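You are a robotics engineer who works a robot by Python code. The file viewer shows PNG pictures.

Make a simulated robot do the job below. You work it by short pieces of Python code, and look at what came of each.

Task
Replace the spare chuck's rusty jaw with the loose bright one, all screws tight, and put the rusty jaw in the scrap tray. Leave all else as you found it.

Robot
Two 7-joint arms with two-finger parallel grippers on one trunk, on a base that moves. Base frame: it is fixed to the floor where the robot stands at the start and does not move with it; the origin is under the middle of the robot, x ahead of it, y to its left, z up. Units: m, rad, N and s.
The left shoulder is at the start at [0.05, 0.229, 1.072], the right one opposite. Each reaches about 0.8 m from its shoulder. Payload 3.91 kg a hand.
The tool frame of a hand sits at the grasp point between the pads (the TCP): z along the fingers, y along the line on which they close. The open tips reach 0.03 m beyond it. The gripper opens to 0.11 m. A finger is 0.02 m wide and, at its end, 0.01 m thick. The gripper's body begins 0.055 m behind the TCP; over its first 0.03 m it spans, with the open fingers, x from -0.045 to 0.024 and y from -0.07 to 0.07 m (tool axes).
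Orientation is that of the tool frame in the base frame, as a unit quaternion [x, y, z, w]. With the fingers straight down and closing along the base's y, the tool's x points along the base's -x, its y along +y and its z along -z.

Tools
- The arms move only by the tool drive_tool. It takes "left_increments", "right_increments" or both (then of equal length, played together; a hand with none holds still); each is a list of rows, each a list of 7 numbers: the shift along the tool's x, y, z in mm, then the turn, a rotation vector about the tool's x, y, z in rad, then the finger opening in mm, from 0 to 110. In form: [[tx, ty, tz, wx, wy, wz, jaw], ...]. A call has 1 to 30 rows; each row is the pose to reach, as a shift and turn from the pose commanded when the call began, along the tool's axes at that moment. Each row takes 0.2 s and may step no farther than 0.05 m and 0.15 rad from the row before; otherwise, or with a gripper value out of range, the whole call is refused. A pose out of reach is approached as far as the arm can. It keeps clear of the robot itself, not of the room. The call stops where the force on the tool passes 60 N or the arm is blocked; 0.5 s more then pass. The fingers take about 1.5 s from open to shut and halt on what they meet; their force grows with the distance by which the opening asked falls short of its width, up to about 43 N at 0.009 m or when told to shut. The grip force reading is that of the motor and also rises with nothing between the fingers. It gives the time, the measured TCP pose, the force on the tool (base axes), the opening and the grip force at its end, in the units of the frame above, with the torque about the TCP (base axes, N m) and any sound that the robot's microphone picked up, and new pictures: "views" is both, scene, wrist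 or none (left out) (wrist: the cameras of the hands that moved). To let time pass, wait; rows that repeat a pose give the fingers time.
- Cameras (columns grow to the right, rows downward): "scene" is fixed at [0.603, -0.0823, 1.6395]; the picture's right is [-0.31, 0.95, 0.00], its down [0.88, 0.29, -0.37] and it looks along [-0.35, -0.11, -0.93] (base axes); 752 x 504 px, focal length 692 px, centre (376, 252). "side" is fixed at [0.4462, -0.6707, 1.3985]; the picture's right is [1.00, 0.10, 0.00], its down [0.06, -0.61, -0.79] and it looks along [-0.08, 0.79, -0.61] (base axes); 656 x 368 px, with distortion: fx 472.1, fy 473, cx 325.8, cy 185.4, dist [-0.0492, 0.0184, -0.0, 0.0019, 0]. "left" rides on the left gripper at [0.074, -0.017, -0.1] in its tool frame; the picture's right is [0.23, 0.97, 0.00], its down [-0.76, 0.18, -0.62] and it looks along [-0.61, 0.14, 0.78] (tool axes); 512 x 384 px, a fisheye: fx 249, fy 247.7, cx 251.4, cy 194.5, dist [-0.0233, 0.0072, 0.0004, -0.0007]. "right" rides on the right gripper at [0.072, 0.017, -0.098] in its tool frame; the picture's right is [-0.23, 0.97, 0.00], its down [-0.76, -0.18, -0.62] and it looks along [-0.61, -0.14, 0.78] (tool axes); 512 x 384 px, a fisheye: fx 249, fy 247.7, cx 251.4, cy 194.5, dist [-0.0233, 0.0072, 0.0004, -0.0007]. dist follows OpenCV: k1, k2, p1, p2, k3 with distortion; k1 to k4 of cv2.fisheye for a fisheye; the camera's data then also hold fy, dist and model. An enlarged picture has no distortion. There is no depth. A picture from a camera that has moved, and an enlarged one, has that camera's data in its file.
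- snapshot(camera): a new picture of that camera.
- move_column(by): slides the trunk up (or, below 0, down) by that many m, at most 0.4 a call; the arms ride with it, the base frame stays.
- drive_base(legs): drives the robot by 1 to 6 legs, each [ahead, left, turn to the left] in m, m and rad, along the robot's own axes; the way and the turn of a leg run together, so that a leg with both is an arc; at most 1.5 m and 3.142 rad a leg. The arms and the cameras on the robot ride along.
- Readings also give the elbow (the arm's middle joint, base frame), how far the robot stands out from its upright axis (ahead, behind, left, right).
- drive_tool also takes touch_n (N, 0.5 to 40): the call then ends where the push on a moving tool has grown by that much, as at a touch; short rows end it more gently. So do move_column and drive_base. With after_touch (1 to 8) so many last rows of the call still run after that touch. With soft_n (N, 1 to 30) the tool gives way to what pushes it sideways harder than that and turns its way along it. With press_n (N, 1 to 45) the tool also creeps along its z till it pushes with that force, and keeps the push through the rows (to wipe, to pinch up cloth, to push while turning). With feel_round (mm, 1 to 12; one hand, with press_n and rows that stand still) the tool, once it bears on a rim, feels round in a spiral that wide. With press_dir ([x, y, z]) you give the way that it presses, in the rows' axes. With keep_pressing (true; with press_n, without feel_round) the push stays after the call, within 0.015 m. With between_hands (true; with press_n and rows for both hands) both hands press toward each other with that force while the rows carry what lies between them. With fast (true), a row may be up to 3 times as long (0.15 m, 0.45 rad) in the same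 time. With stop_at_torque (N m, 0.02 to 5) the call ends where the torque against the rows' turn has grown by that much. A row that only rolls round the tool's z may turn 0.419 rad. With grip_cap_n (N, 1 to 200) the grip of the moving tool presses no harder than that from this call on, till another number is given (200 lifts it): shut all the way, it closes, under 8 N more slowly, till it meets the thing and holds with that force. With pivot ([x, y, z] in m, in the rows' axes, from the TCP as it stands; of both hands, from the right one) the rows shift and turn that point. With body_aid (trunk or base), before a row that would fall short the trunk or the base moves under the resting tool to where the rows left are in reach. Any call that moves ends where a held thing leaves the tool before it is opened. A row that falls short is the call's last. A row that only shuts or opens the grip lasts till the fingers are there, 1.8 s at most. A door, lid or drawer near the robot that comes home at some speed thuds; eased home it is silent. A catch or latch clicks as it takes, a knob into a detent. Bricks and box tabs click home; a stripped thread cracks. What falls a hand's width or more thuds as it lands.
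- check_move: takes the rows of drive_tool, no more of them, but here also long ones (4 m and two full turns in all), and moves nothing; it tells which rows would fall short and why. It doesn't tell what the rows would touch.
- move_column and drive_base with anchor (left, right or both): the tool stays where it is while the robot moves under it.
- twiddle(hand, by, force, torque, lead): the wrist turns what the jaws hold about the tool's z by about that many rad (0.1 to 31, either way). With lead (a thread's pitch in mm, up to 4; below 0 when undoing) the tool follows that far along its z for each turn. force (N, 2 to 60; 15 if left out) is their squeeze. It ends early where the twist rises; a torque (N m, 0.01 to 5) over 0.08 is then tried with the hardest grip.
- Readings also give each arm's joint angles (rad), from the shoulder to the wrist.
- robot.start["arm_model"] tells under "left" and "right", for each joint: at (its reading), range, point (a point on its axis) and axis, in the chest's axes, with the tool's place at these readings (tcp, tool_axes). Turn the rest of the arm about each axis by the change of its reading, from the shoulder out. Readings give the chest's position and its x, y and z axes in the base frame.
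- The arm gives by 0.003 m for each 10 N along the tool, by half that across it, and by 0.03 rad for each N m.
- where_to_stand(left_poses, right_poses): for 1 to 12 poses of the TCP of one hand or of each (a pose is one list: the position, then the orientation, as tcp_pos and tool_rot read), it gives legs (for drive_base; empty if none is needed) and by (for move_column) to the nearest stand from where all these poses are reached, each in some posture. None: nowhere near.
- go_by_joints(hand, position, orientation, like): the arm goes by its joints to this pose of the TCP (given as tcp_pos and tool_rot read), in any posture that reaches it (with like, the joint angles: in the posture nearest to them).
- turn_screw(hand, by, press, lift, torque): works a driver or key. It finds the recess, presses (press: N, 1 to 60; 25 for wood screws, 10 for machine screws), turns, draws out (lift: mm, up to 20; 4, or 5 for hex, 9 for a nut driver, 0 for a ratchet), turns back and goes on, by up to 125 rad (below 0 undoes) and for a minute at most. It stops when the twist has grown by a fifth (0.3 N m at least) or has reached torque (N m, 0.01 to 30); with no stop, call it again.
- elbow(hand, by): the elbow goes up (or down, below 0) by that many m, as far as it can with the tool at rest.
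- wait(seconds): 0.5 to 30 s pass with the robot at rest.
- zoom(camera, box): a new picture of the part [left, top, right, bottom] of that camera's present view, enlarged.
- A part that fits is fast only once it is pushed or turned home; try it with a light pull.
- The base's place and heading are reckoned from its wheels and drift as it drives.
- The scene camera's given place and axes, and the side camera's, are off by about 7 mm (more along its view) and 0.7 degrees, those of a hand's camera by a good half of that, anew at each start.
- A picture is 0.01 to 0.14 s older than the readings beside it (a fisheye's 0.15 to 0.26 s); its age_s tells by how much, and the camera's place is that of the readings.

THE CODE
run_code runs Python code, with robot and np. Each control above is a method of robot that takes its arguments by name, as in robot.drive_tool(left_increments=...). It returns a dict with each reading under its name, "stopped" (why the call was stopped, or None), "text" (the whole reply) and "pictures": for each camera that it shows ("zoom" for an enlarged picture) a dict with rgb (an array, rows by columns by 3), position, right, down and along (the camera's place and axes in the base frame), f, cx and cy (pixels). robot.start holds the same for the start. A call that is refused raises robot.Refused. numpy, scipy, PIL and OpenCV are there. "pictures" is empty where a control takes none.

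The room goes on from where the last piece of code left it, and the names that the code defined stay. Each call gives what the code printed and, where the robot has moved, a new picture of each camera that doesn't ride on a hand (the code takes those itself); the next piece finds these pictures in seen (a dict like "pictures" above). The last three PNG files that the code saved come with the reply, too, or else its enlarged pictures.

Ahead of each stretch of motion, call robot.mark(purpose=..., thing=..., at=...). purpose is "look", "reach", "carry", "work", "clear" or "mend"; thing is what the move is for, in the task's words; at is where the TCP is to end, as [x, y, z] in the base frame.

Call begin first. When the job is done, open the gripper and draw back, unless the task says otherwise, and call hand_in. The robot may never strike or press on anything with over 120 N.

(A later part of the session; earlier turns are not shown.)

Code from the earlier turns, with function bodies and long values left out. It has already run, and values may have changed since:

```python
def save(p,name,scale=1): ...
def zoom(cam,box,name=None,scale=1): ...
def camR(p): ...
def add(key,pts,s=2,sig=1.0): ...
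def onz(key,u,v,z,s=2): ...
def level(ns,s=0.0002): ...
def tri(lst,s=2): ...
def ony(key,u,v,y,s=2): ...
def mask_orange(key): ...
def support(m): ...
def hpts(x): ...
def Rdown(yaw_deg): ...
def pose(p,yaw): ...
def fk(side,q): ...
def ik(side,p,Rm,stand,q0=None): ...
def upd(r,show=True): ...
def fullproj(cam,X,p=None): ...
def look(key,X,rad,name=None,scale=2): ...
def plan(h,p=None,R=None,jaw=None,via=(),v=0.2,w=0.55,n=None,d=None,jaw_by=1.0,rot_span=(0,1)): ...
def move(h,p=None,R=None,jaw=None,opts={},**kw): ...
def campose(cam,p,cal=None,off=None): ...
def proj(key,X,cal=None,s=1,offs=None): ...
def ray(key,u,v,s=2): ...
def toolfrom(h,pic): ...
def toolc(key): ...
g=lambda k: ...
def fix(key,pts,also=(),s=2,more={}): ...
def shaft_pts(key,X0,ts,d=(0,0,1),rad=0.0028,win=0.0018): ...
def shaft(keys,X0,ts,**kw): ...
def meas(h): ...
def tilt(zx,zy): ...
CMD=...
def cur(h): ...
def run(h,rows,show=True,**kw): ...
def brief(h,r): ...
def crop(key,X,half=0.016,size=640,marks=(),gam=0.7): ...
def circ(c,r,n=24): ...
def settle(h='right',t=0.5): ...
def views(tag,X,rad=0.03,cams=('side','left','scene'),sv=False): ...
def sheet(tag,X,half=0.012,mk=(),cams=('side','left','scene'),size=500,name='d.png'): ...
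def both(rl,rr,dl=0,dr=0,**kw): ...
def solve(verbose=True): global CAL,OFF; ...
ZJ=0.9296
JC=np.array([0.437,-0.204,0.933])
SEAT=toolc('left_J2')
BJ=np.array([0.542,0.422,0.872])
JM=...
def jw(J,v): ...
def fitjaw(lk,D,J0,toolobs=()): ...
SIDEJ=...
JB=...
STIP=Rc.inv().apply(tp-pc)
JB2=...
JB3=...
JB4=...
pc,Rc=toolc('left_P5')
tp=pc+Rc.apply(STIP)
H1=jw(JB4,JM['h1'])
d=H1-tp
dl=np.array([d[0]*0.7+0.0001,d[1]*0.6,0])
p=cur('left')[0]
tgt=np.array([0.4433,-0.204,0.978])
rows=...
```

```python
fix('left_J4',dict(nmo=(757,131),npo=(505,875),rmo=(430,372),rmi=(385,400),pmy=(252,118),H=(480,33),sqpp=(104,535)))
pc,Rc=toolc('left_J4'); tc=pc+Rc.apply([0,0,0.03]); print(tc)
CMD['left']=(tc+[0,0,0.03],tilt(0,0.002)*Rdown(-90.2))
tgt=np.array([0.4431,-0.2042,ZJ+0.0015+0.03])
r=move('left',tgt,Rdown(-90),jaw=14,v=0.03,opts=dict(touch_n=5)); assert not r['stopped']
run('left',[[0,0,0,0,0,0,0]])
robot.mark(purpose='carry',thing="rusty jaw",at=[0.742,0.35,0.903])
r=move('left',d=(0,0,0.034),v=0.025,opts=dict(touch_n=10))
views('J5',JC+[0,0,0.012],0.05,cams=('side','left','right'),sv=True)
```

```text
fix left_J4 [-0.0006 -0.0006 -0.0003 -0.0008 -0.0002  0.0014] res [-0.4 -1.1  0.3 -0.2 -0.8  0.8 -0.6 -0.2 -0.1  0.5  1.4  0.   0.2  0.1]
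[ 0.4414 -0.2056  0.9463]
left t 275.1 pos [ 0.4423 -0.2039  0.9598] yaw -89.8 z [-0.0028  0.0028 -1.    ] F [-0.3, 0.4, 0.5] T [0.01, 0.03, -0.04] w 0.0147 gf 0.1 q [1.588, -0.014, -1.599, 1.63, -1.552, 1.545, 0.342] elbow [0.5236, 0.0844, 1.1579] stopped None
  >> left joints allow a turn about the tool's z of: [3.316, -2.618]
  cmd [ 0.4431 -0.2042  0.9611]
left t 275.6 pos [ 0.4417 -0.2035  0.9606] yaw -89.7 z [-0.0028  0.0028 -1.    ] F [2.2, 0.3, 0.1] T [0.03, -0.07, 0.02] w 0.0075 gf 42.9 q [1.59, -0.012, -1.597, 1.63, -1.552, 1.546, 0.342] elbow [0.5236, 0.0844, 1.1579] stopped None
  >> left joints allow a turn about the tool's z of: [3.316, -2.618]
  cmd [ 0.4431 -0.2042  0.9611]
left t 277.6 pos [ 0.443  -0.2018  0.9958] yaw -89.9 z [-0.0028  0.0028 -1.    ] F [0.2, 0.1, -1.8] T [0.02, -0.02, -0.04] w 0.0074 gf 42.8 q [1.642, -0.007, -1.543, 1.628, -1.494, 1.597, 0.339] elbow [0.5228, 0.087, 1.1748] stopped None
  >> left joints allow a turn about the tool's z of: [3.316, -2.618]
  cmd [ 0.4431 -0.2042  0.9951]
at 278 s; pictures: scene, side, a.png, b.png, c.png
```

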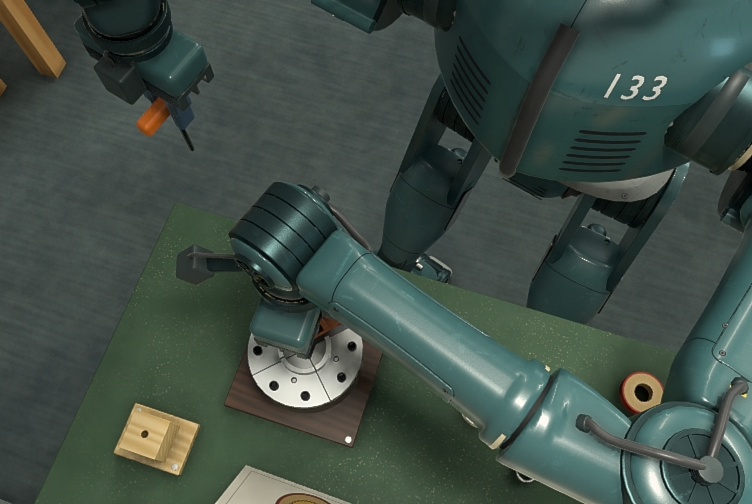

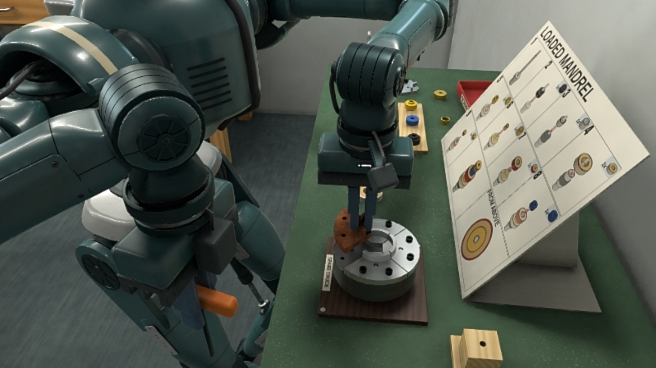

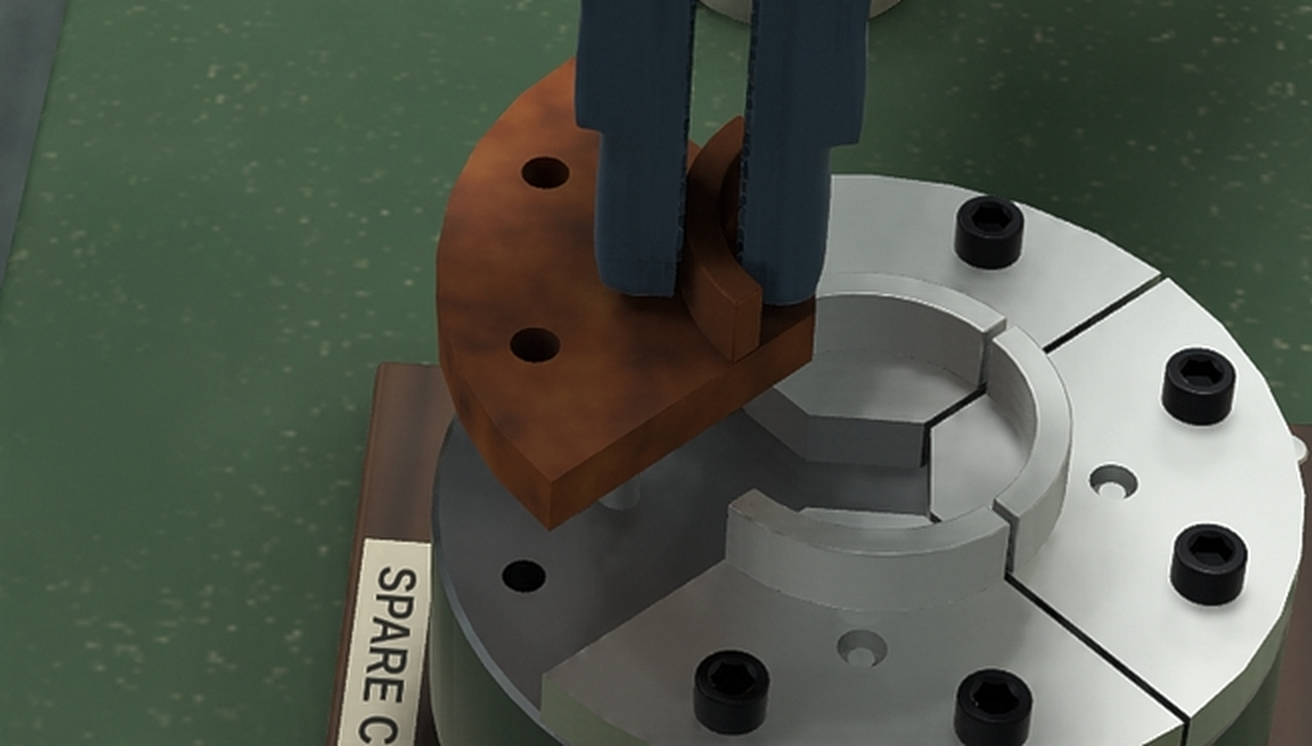

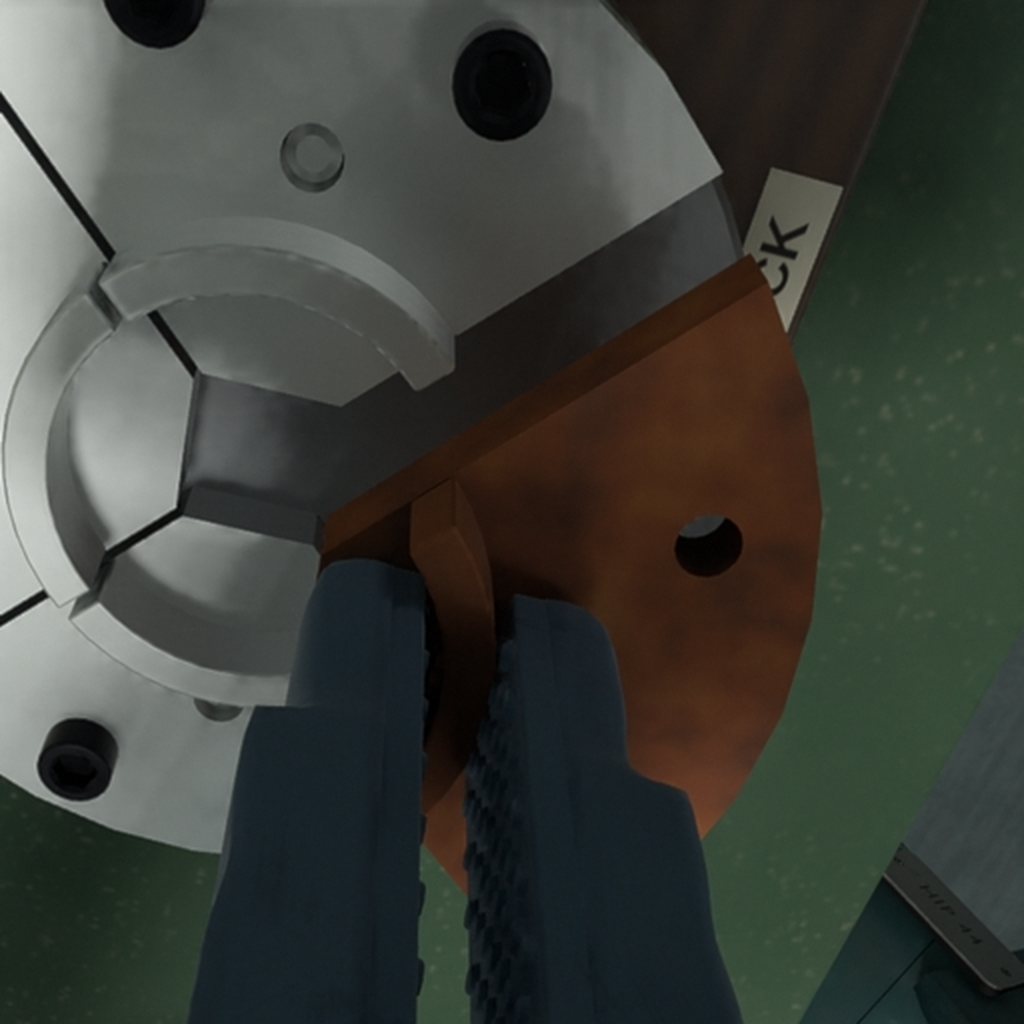

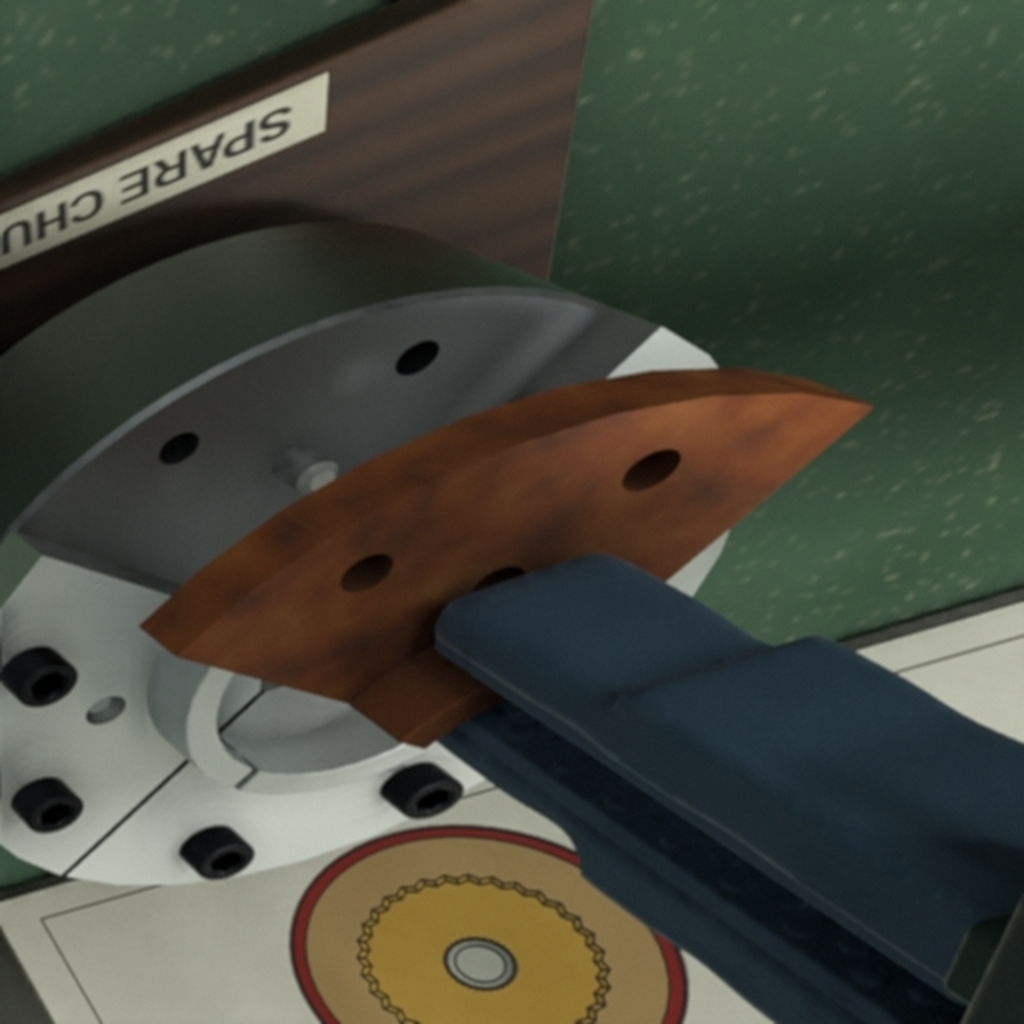

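```python
rows=plan('left',[0.742,0.35,0.943],Rdown(-86),via=[[0.49,0.15,0.998],[0.56,0.315,0.985],[0.66,0.35,0.965]],v=0.19)
print(len(rows),robot.check_move(left_increments=rows)['text'])
run('left',rows)
save(robot.snapshot(camera='left')['pictures']['left'],'a.png',2); look('side_T1',(0.73,0.35,0.92),0.1,'b.png'); look('scene_seat',JC,0.05,'c.png')
```

```text
20 every row is in reach
left t 282.0 pos [0.7416 0.3496 0.9419] yaw -85.9 z [-0.0016  0.0042 -1.    ] F [0.7, 0.2, -1.9] T [0.03, -0.01, -0.02] w 0.0074 gf 42.7 q [1.52, 1.133, -1.566, 1.141, -1.574, 1.527, -1.22] elbow [0.4463, 0.4134, 1.1481] stopped None
  >> left joints allow a turn about the tool's z of: [1.745, -4.189]
  cmd [0.742 0.35  0.943]
at 282 s; pictures: scene, side, a.png, b.png, c.png
```

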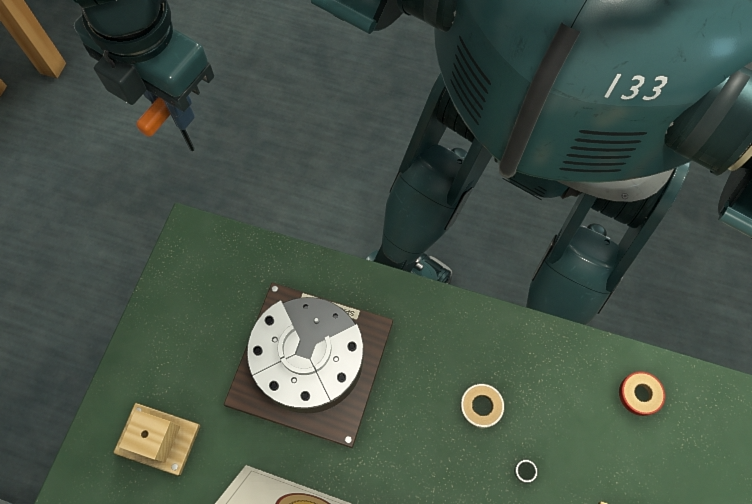

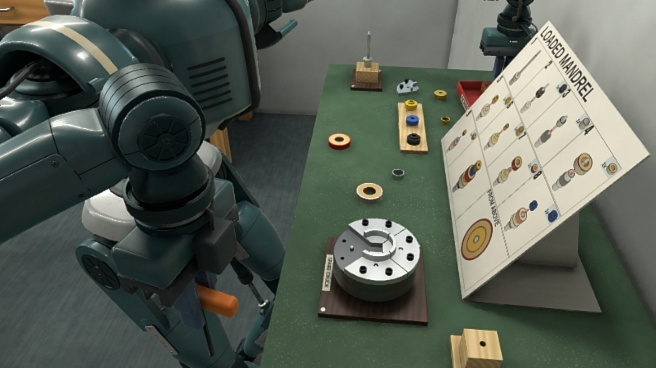

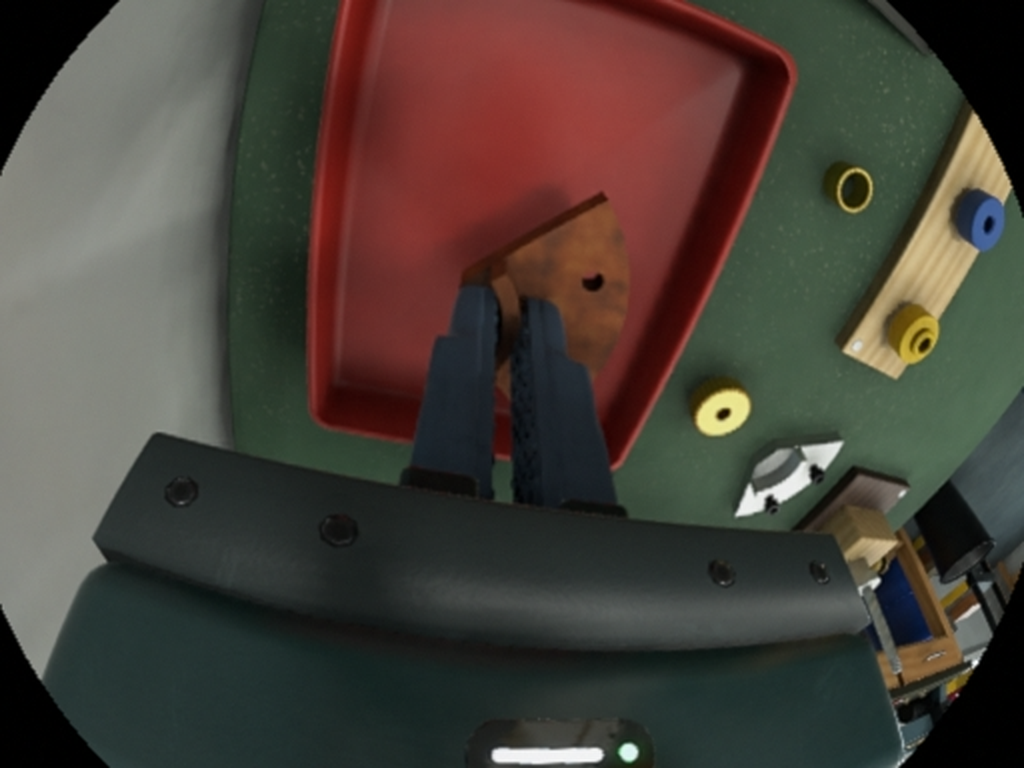

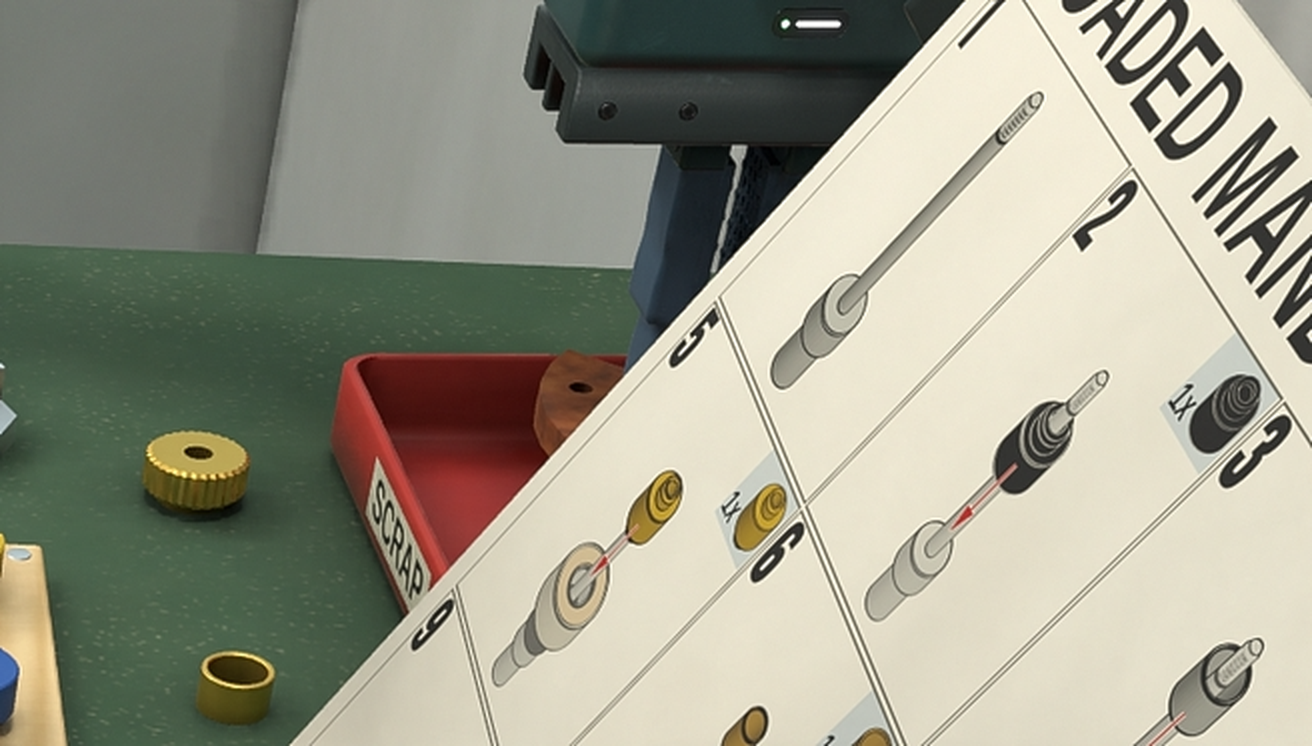

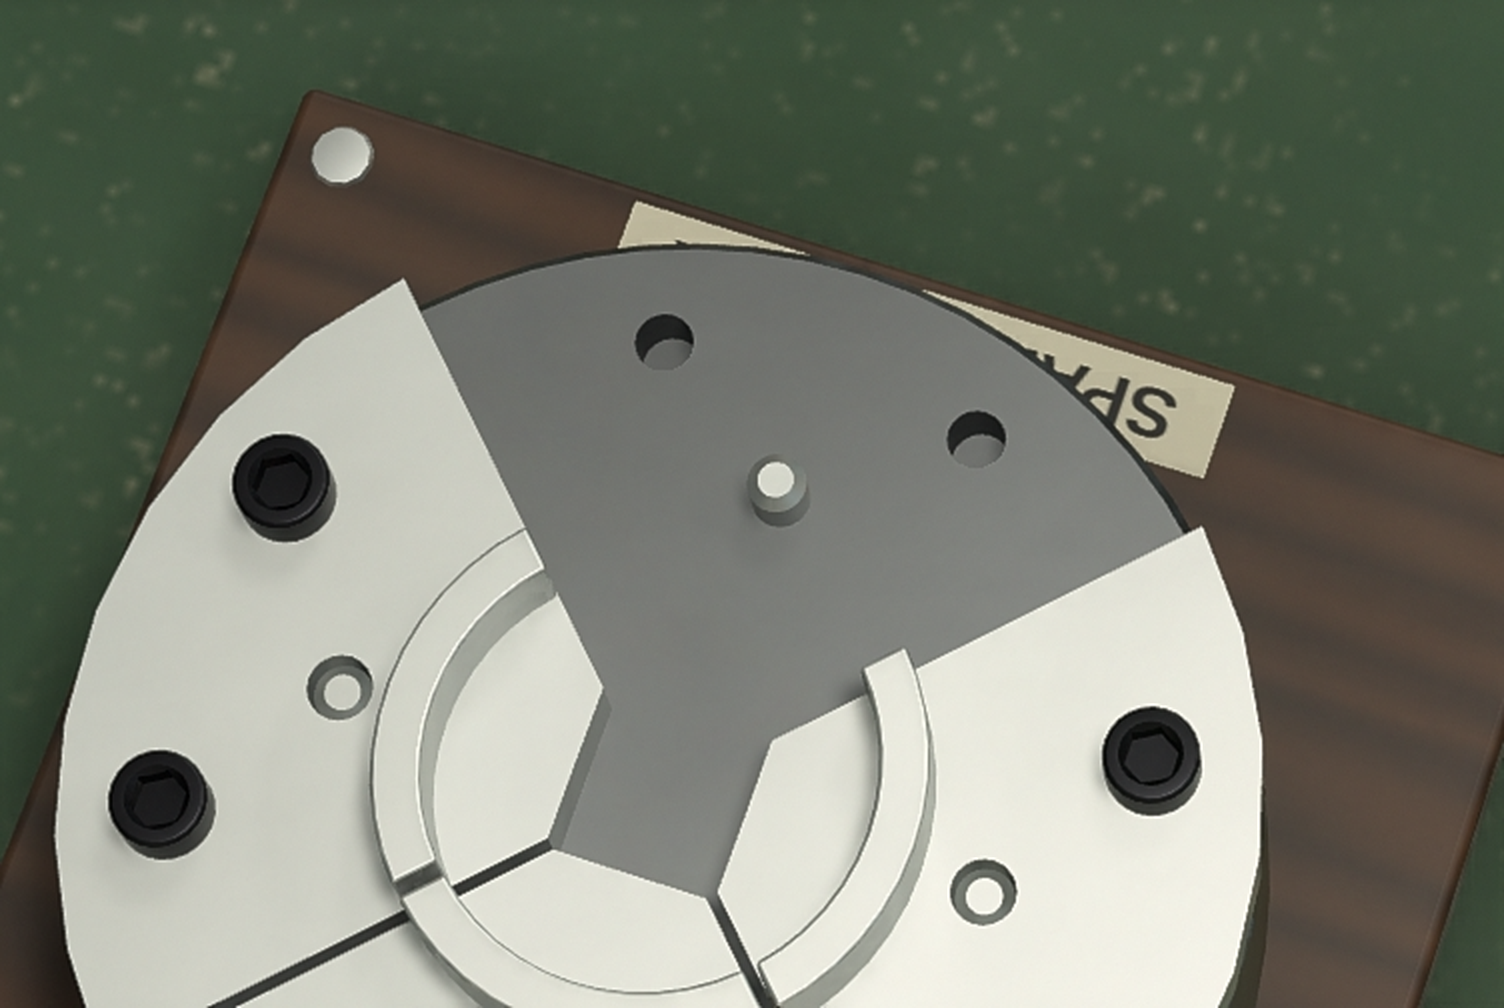

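```python
r=move('left',d=(0,0,-0.046),v=0.025,opts=dict(touch_n=3)); assert r['stopped'] and meas('left')[0][2]<0.907
CMD['left']=(meas('left')[0],tilt(-0.001,0.003)*Rdown(-86)); p=cur('left')[0]
robot.mark(purpose='clear',thing="rusty jaw",at=(p+[0,0,0.04]).tolist())
run('left',[[0,0,0,0,0,0,16]])
JBm=(JB+JB2+JB3+JB4)/4; G=jw(JBm,[-0.0236,0,0]); Rg=Rdown(-90+np.degrees(JBm[3])); print(G)
tgt=G+[0,0,0.03+0.02]
rows=plan('left',tgt,Rg,via=[p+[0,0,0.025],p+[-0.015,0.005,0.045],[0.62,0.39,0.948],tgt+[0.012,-0.004,0.014]],v=0.12,rot_span=(0.2,0.9))
print(len(rows),np.array(rows)[:3].round(1),robot.check_move(left_increments=rows)['text'])
robot.mark(purpose='reach',thing="bright jaw",at=(G+[0,0,0.0315]).tolist())
run('left',rows); settle('left')
views('G1',BJ,0.05,cams=('side','left'),sv=True); save(robot.snapshot(camera='left')['pictures']['left'],'c.png',2)
```

```text
left t 284.6 pos [0.7425 0.3523 0.9054] yaw -85.9 z [-0.0016  0.0042 -1.    ] F [0.0, 0.0, -2.0] T [0.01, -0.02, 0.03] w 0.0074 gf 43.5 q [1.443, 1.117, -1.573, 1.114, -1.571, 1.44, -1.236] elbow [0.4514, 0.4099, 1.1337] stopped stopped in row 9 (left hand): the force on the tool changed by as much as was asked; the commanded pose now lies on the row's line, as far along as the tool got
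  >> left joints allow a turn about the tool's z of: [1.745, -4.189] | stopped in row 9 (left hand): the force on the tool changed by as much as was asked; the commanded pose now lies on the row's line, as far along as the tool got
  cmd [0.7425 0.3523 0.9054]
left t 285.2 pos [0.7426 0.3525 0.9053] yaw -85.9 z [-0.0016  0.0042 -1.    ] F [0.0, 0.7, -0.3] T [-0.01, 0.02, 0.01] w 0.0161 gf 0.2 q [1.442, 1.117, -1.573, 1.112, -1.571, 1.44, -1.236] elbow [0.4514, 0.4099, 1.1337] stopped None
  >> left joints allow a turn about the tool's z of: [1.745, -4.189]
  cmd [0.7425 0.3523 0.9054]
[0.5518 0.4156 0.8689]
11 [[ -0.    0.   -5.5   0.    0.    0.   16. ]
 [ -0.1   0.  -20.8   0.    0.    0.   16. ]
 [ -4.7  11.2 -43.8   0.    0.    0.   16. ]] every row is in reach
left t 287.7 pos [0.5503 0.4149 0.9177] yaw -113.3 z [-0.     -0.0072 -1.    ] F [-0.3, -1.0, -1.0] T [0.01, 0.01, -0.02] w 0.0161 gf 0.1 q [1.442, 1.792, -1.613, 1.874, -1.59, 1.398, -1.623] elbow [0.2669, 0.5027, 1.16] stopped None
  >> left joints allow a turn about the tool's z of: [1.396, -4.538]
  cmd [0.5518 0.4156 0.9189]
left t 288.2 pos [0.5504 0.4151 0.9175] yaw -113.0 z [ 0.0005 -0.0044 -1.    ] F [0.0, 0.4, 0.1] T [0.03, -0.03, -0.04] w 0.0161 gf 0.0 q [1.442, 1.792, -1.613, 1.874, -1.588, 1.398, -1.623] elbow [0.2669, 0.5027, 1.16] stopped None
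at 288 s; pictures: scene, side, a.png, b.png, c.png
```

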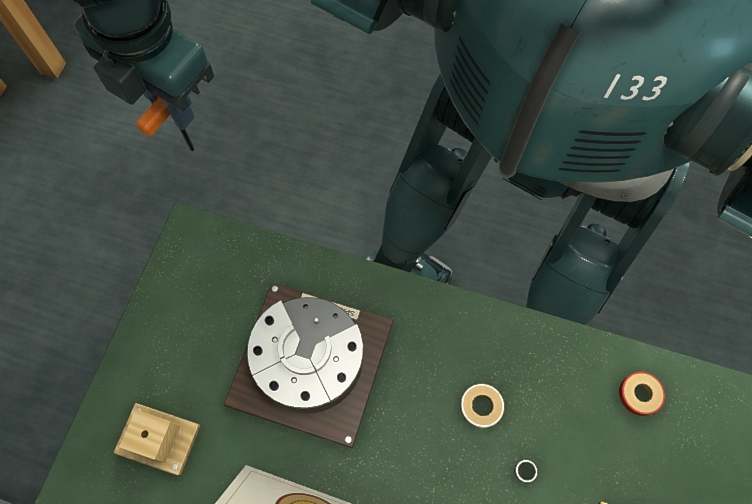

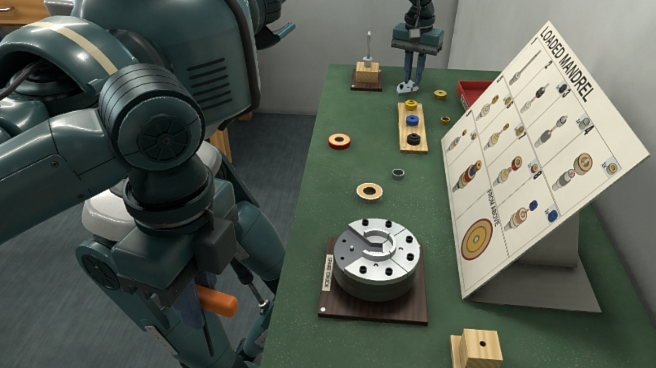

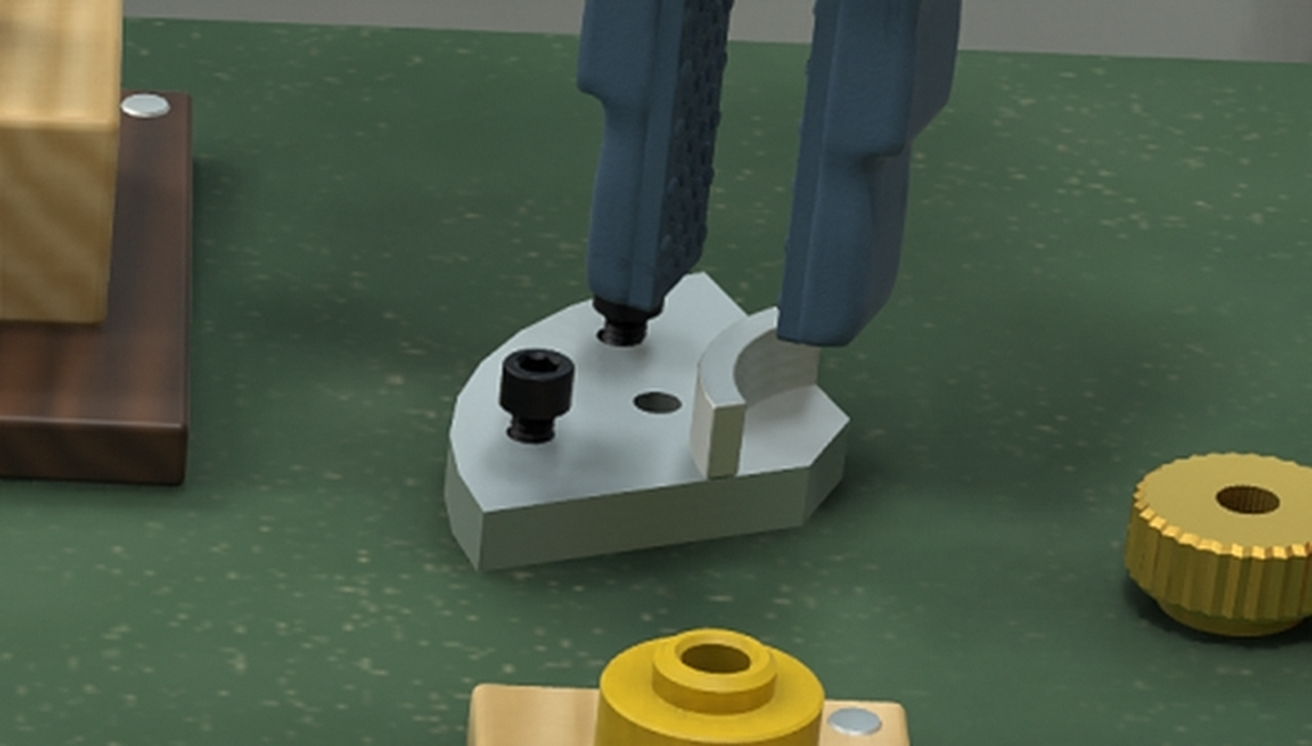

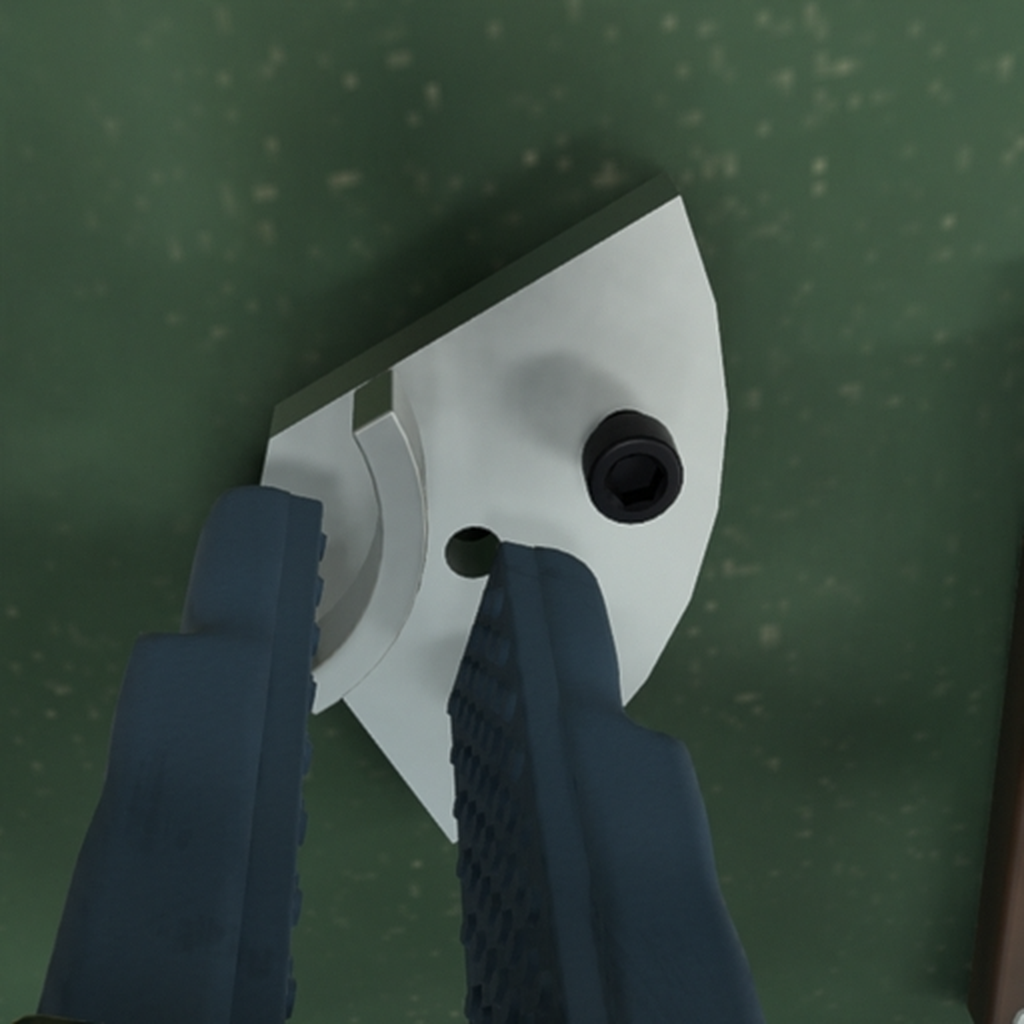

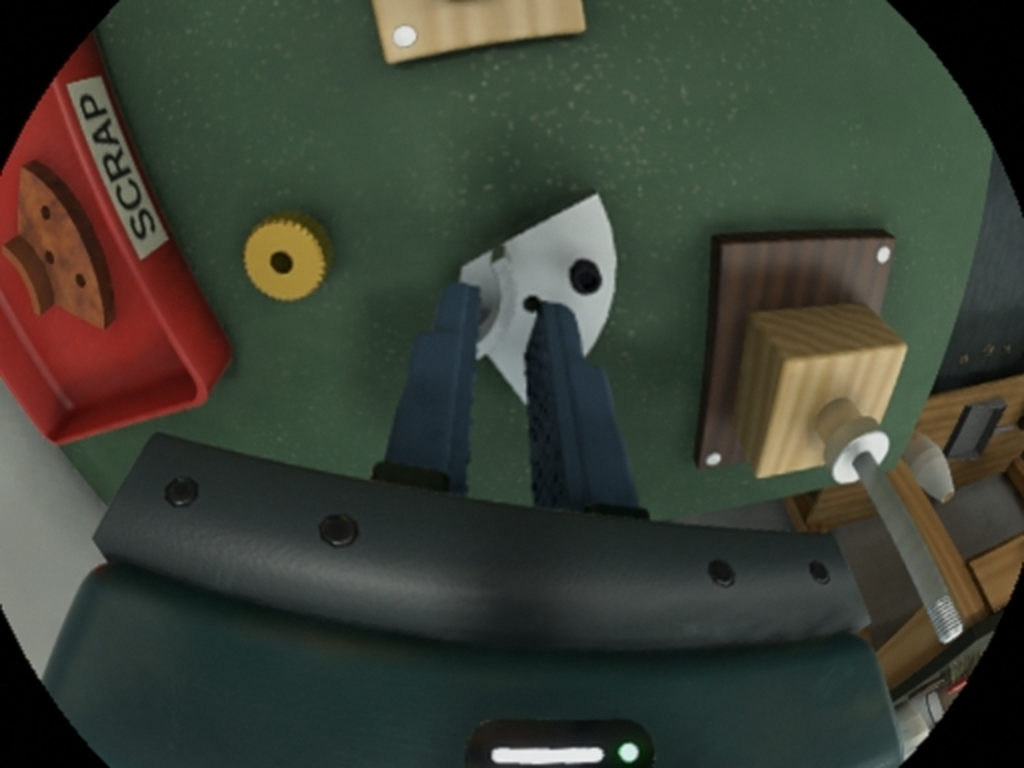

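```python
SJ={k:v for k,v in SIDEJ.items()}
J5=fitjaw('left_G1',{'side_G1':SJ,'left_G1':dict(hp=(473,552),om=(680,195),im=(270,439),rom=(391,411),rim=(353,433),omb=(663,172))},JB,[('side_G1',np.array([0.01,-0.0086,0.03]),(777,339)),('side_G1',np.array([0.01,0.0086,0.03]),(652,312))])
pc,Rc=toolc('left_G1'); tc=pc+Rc.apply([0,0,0.03]); G=jw(J5,[-0.0236,0,0]); print(tc,G,(G-tc)*1000,Rc.as_matrix()[:,2])
CMD['left']=(tc+[0,0,0.03],tilt(0,-0.003)*Rdown(-113.05))
tgt=G+[0,0,0.0315]
r=move('left',tgt,Rdown(-113.1),jaw=13,via=[tgt+[0,0,0.011]],v=0.025,opts=dict(touch_n=4)); assert not r['stopped']
run('left',[[0,0,0,0,0,0,0]])
robot.mark(purpose='carry',thing="bright jaw",at=SEAT[0].tolist())
move('left',d=(0,0,0.04),v=0.04)
views('G2',BJ+[0,0,0.035],0.05,cams=('side','left'),sv=True)
```

```text
J [0.5736 0.4067 0.8688] -23.04440763439601 off [-0.0012 -0.0025 -0.001  -0.0003  0.0016  0.0003] res [ 0.3  0.4  0.1  0.5 -0.2  0.5  0.6 -0.4 -0.6  0.6  0.7  1.3 -0.2  0.4  0.2 -2.6  0.6  0.5 -0.6 -0.3 -0.7  0.3  0.1 -0.4 -0.   0.4  1.5 -0.1 -1.6
 -0.4  0.7 -0.4]
[0.5512 0.4143 0.8879] [0.5519 0.4159 0.8688] [  0.6509   1.599  -19.095 ] [ 0.0001 -0.0077 -1.    ]
left t 289.5 pos [0.5522 0.4155 0.899 ] yaw -113.0 z [ 0.0005 -0.0044 -1.    ] F [1.0, -0.8, -0.3] T [0.0, 0.01, 0.03] w 0.0135 gf 0.1 q [1.412, 1.777, -1.648, 1.854, -1.599, 1.339, -1.625] elbow [0.2718, 0.4983, 1.1577] stopped None
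  >> left joints allow a turn about the tool's z of: [1.396, -4.538]
  cmd [0.5519 0.4159 0.9003]
left t 290.0 pos [0.5524 0.4152 0.8989] yaw -113.1 z [-0.0022  0.0033 -1.    ] F [0.3, -0.2, 0.7] T [-0.02, -0.02, 0.07] w 0.0073 gf 43.2 q [1.41, 1.773, -1.646, 1.857, -1.606, 1.342, -1.618] elbow [0.27, 0.4991, 1.1604] stopped None
  >> left joints allow a turn about the tool's z of: [1.396, -4.538]
  cmd [0.5519 0.4159 0.9003]
left t 291.6 pos [0.5517 0.4185 0.9399] yaw -113.1 z [-0.0005  0.0044 -1.    ] F [-0.2, -0.4, -2.2] T [-0.02, -0.01, 0.0] w 0.0072 gf 43.0 q [1.442, 1.798, -1.541, 1.874, -1.574, 1.471, -1.627] elbow [0.265, 0.5007, 1.16] stopped None
  >> left joints allow a turn about the tool's z of: [1.222, -4.538]
  cmd [0.5519 0.4159 0.9403]
at 292 s; pictures: scene, side, a.png, b.png
```

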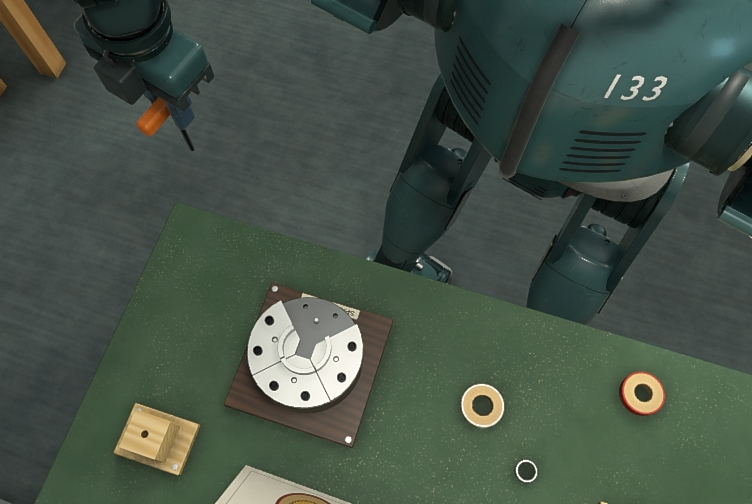

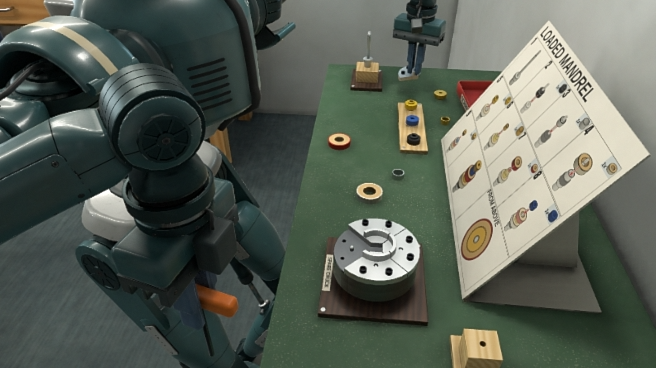

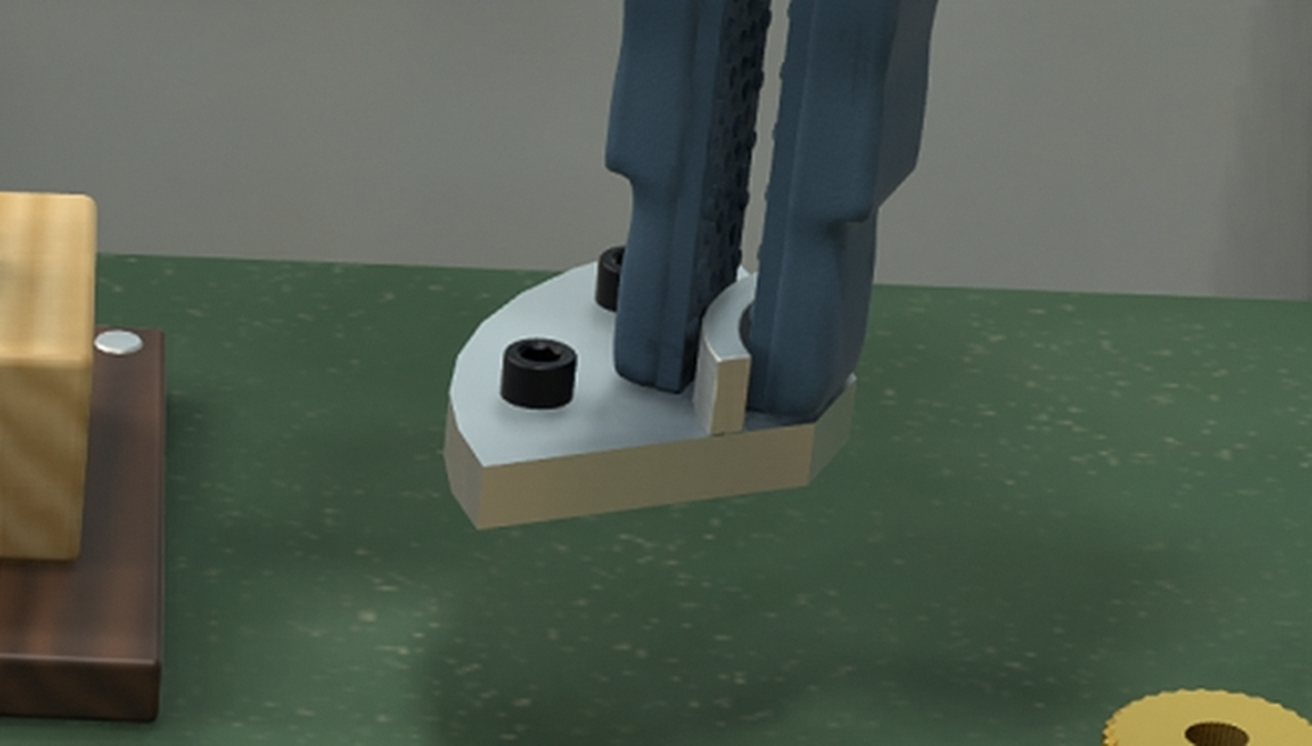

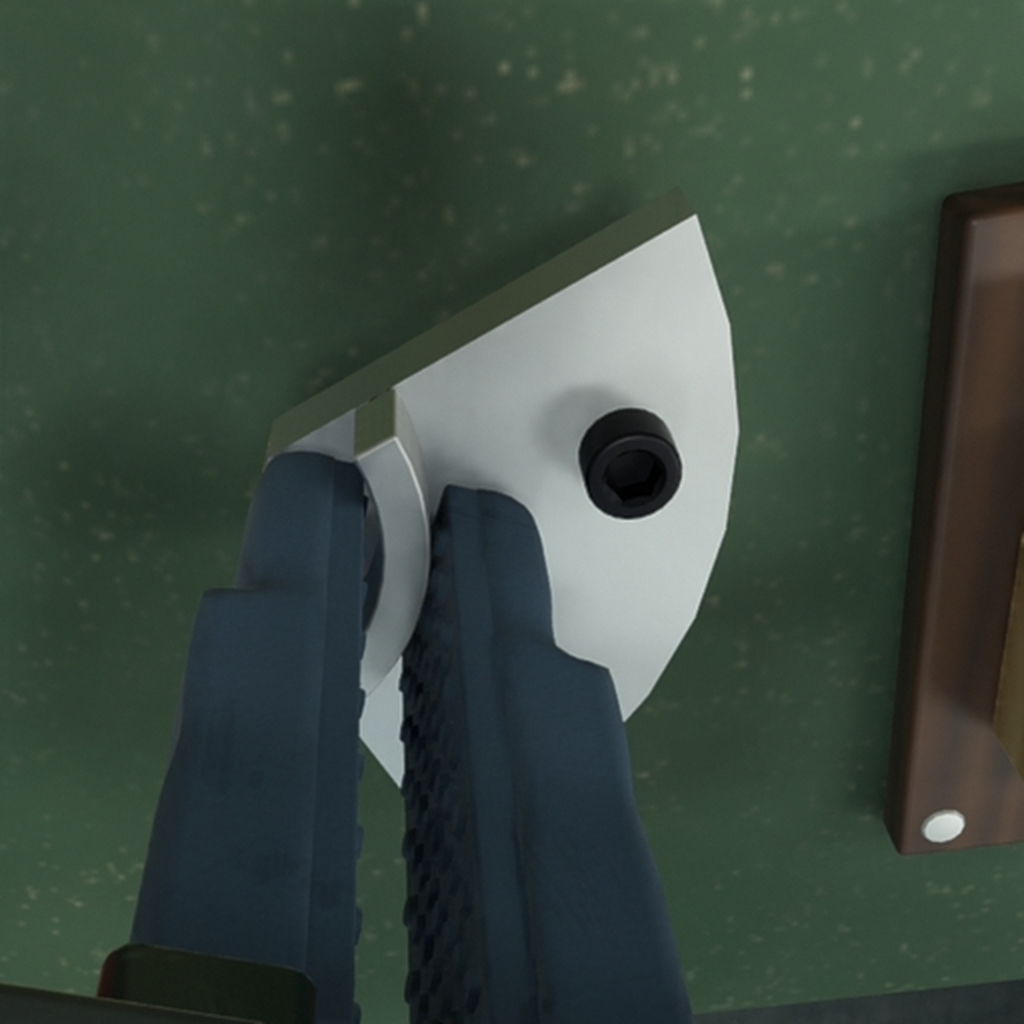

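```python
CMD['left']=(np.array([0.5519,0.4162,0.9403]),tilt(0,0.001)*Rdown(-113.1))
tgt=np.array([0.4425,-0.204,0.986])
rows=plan('left',tgt,Rdown(-90),via=[[0.535,0.30,0.985],[0.49,0.1,1.002],[0.446,-0.18,1.002]],v=0.17,rot_span=(0.05,0.9))
print(len(rows),robot.check_move(left_increments=rows)['text'])
run('left',rows); settle('left')
views('N1',JC+[0,0,0.008],0.052,cams=('side','left','right'),sv=True)
```

```text
19 every row is in reach
left t 295.8 pos [ 0.4411 -0.2007  0.9868] yaw -90.3 z [ 0.0057 -0.     -1.    ] F [0.0, 0.1, -1.8] T [0.01, -0.04, 0.0] w 0.0072 gf 43.1 q [1.613, -0.007, -1.536, 1.641, -1.532, 1.604, 0.34] elbow [0.5272, 0.0843, 1.1656] stopped None
  >> left joints allow a turn about the tool's z of: [3.316, -2.618]
  cmd [ 0.4425 -0.204   0.986 ]
left t 296.3 pos [ 0.4414 -0.2015  0.9861] yaw -90.3 z [ 0.0057 -0.     -1.    ] F [-0.2, -0.5, -2.2] T [0.0, -0.02, -0.01] w 0.0072 gf 43.2 q [1.611, -0.007, -1.538, 1.639, -1.532, 1.604, 0.339] elbow [0.5236, 0.0871, 1.1664] stopped None
at 296 s; pictures: scene, side, a.png, b.png, c.png
```

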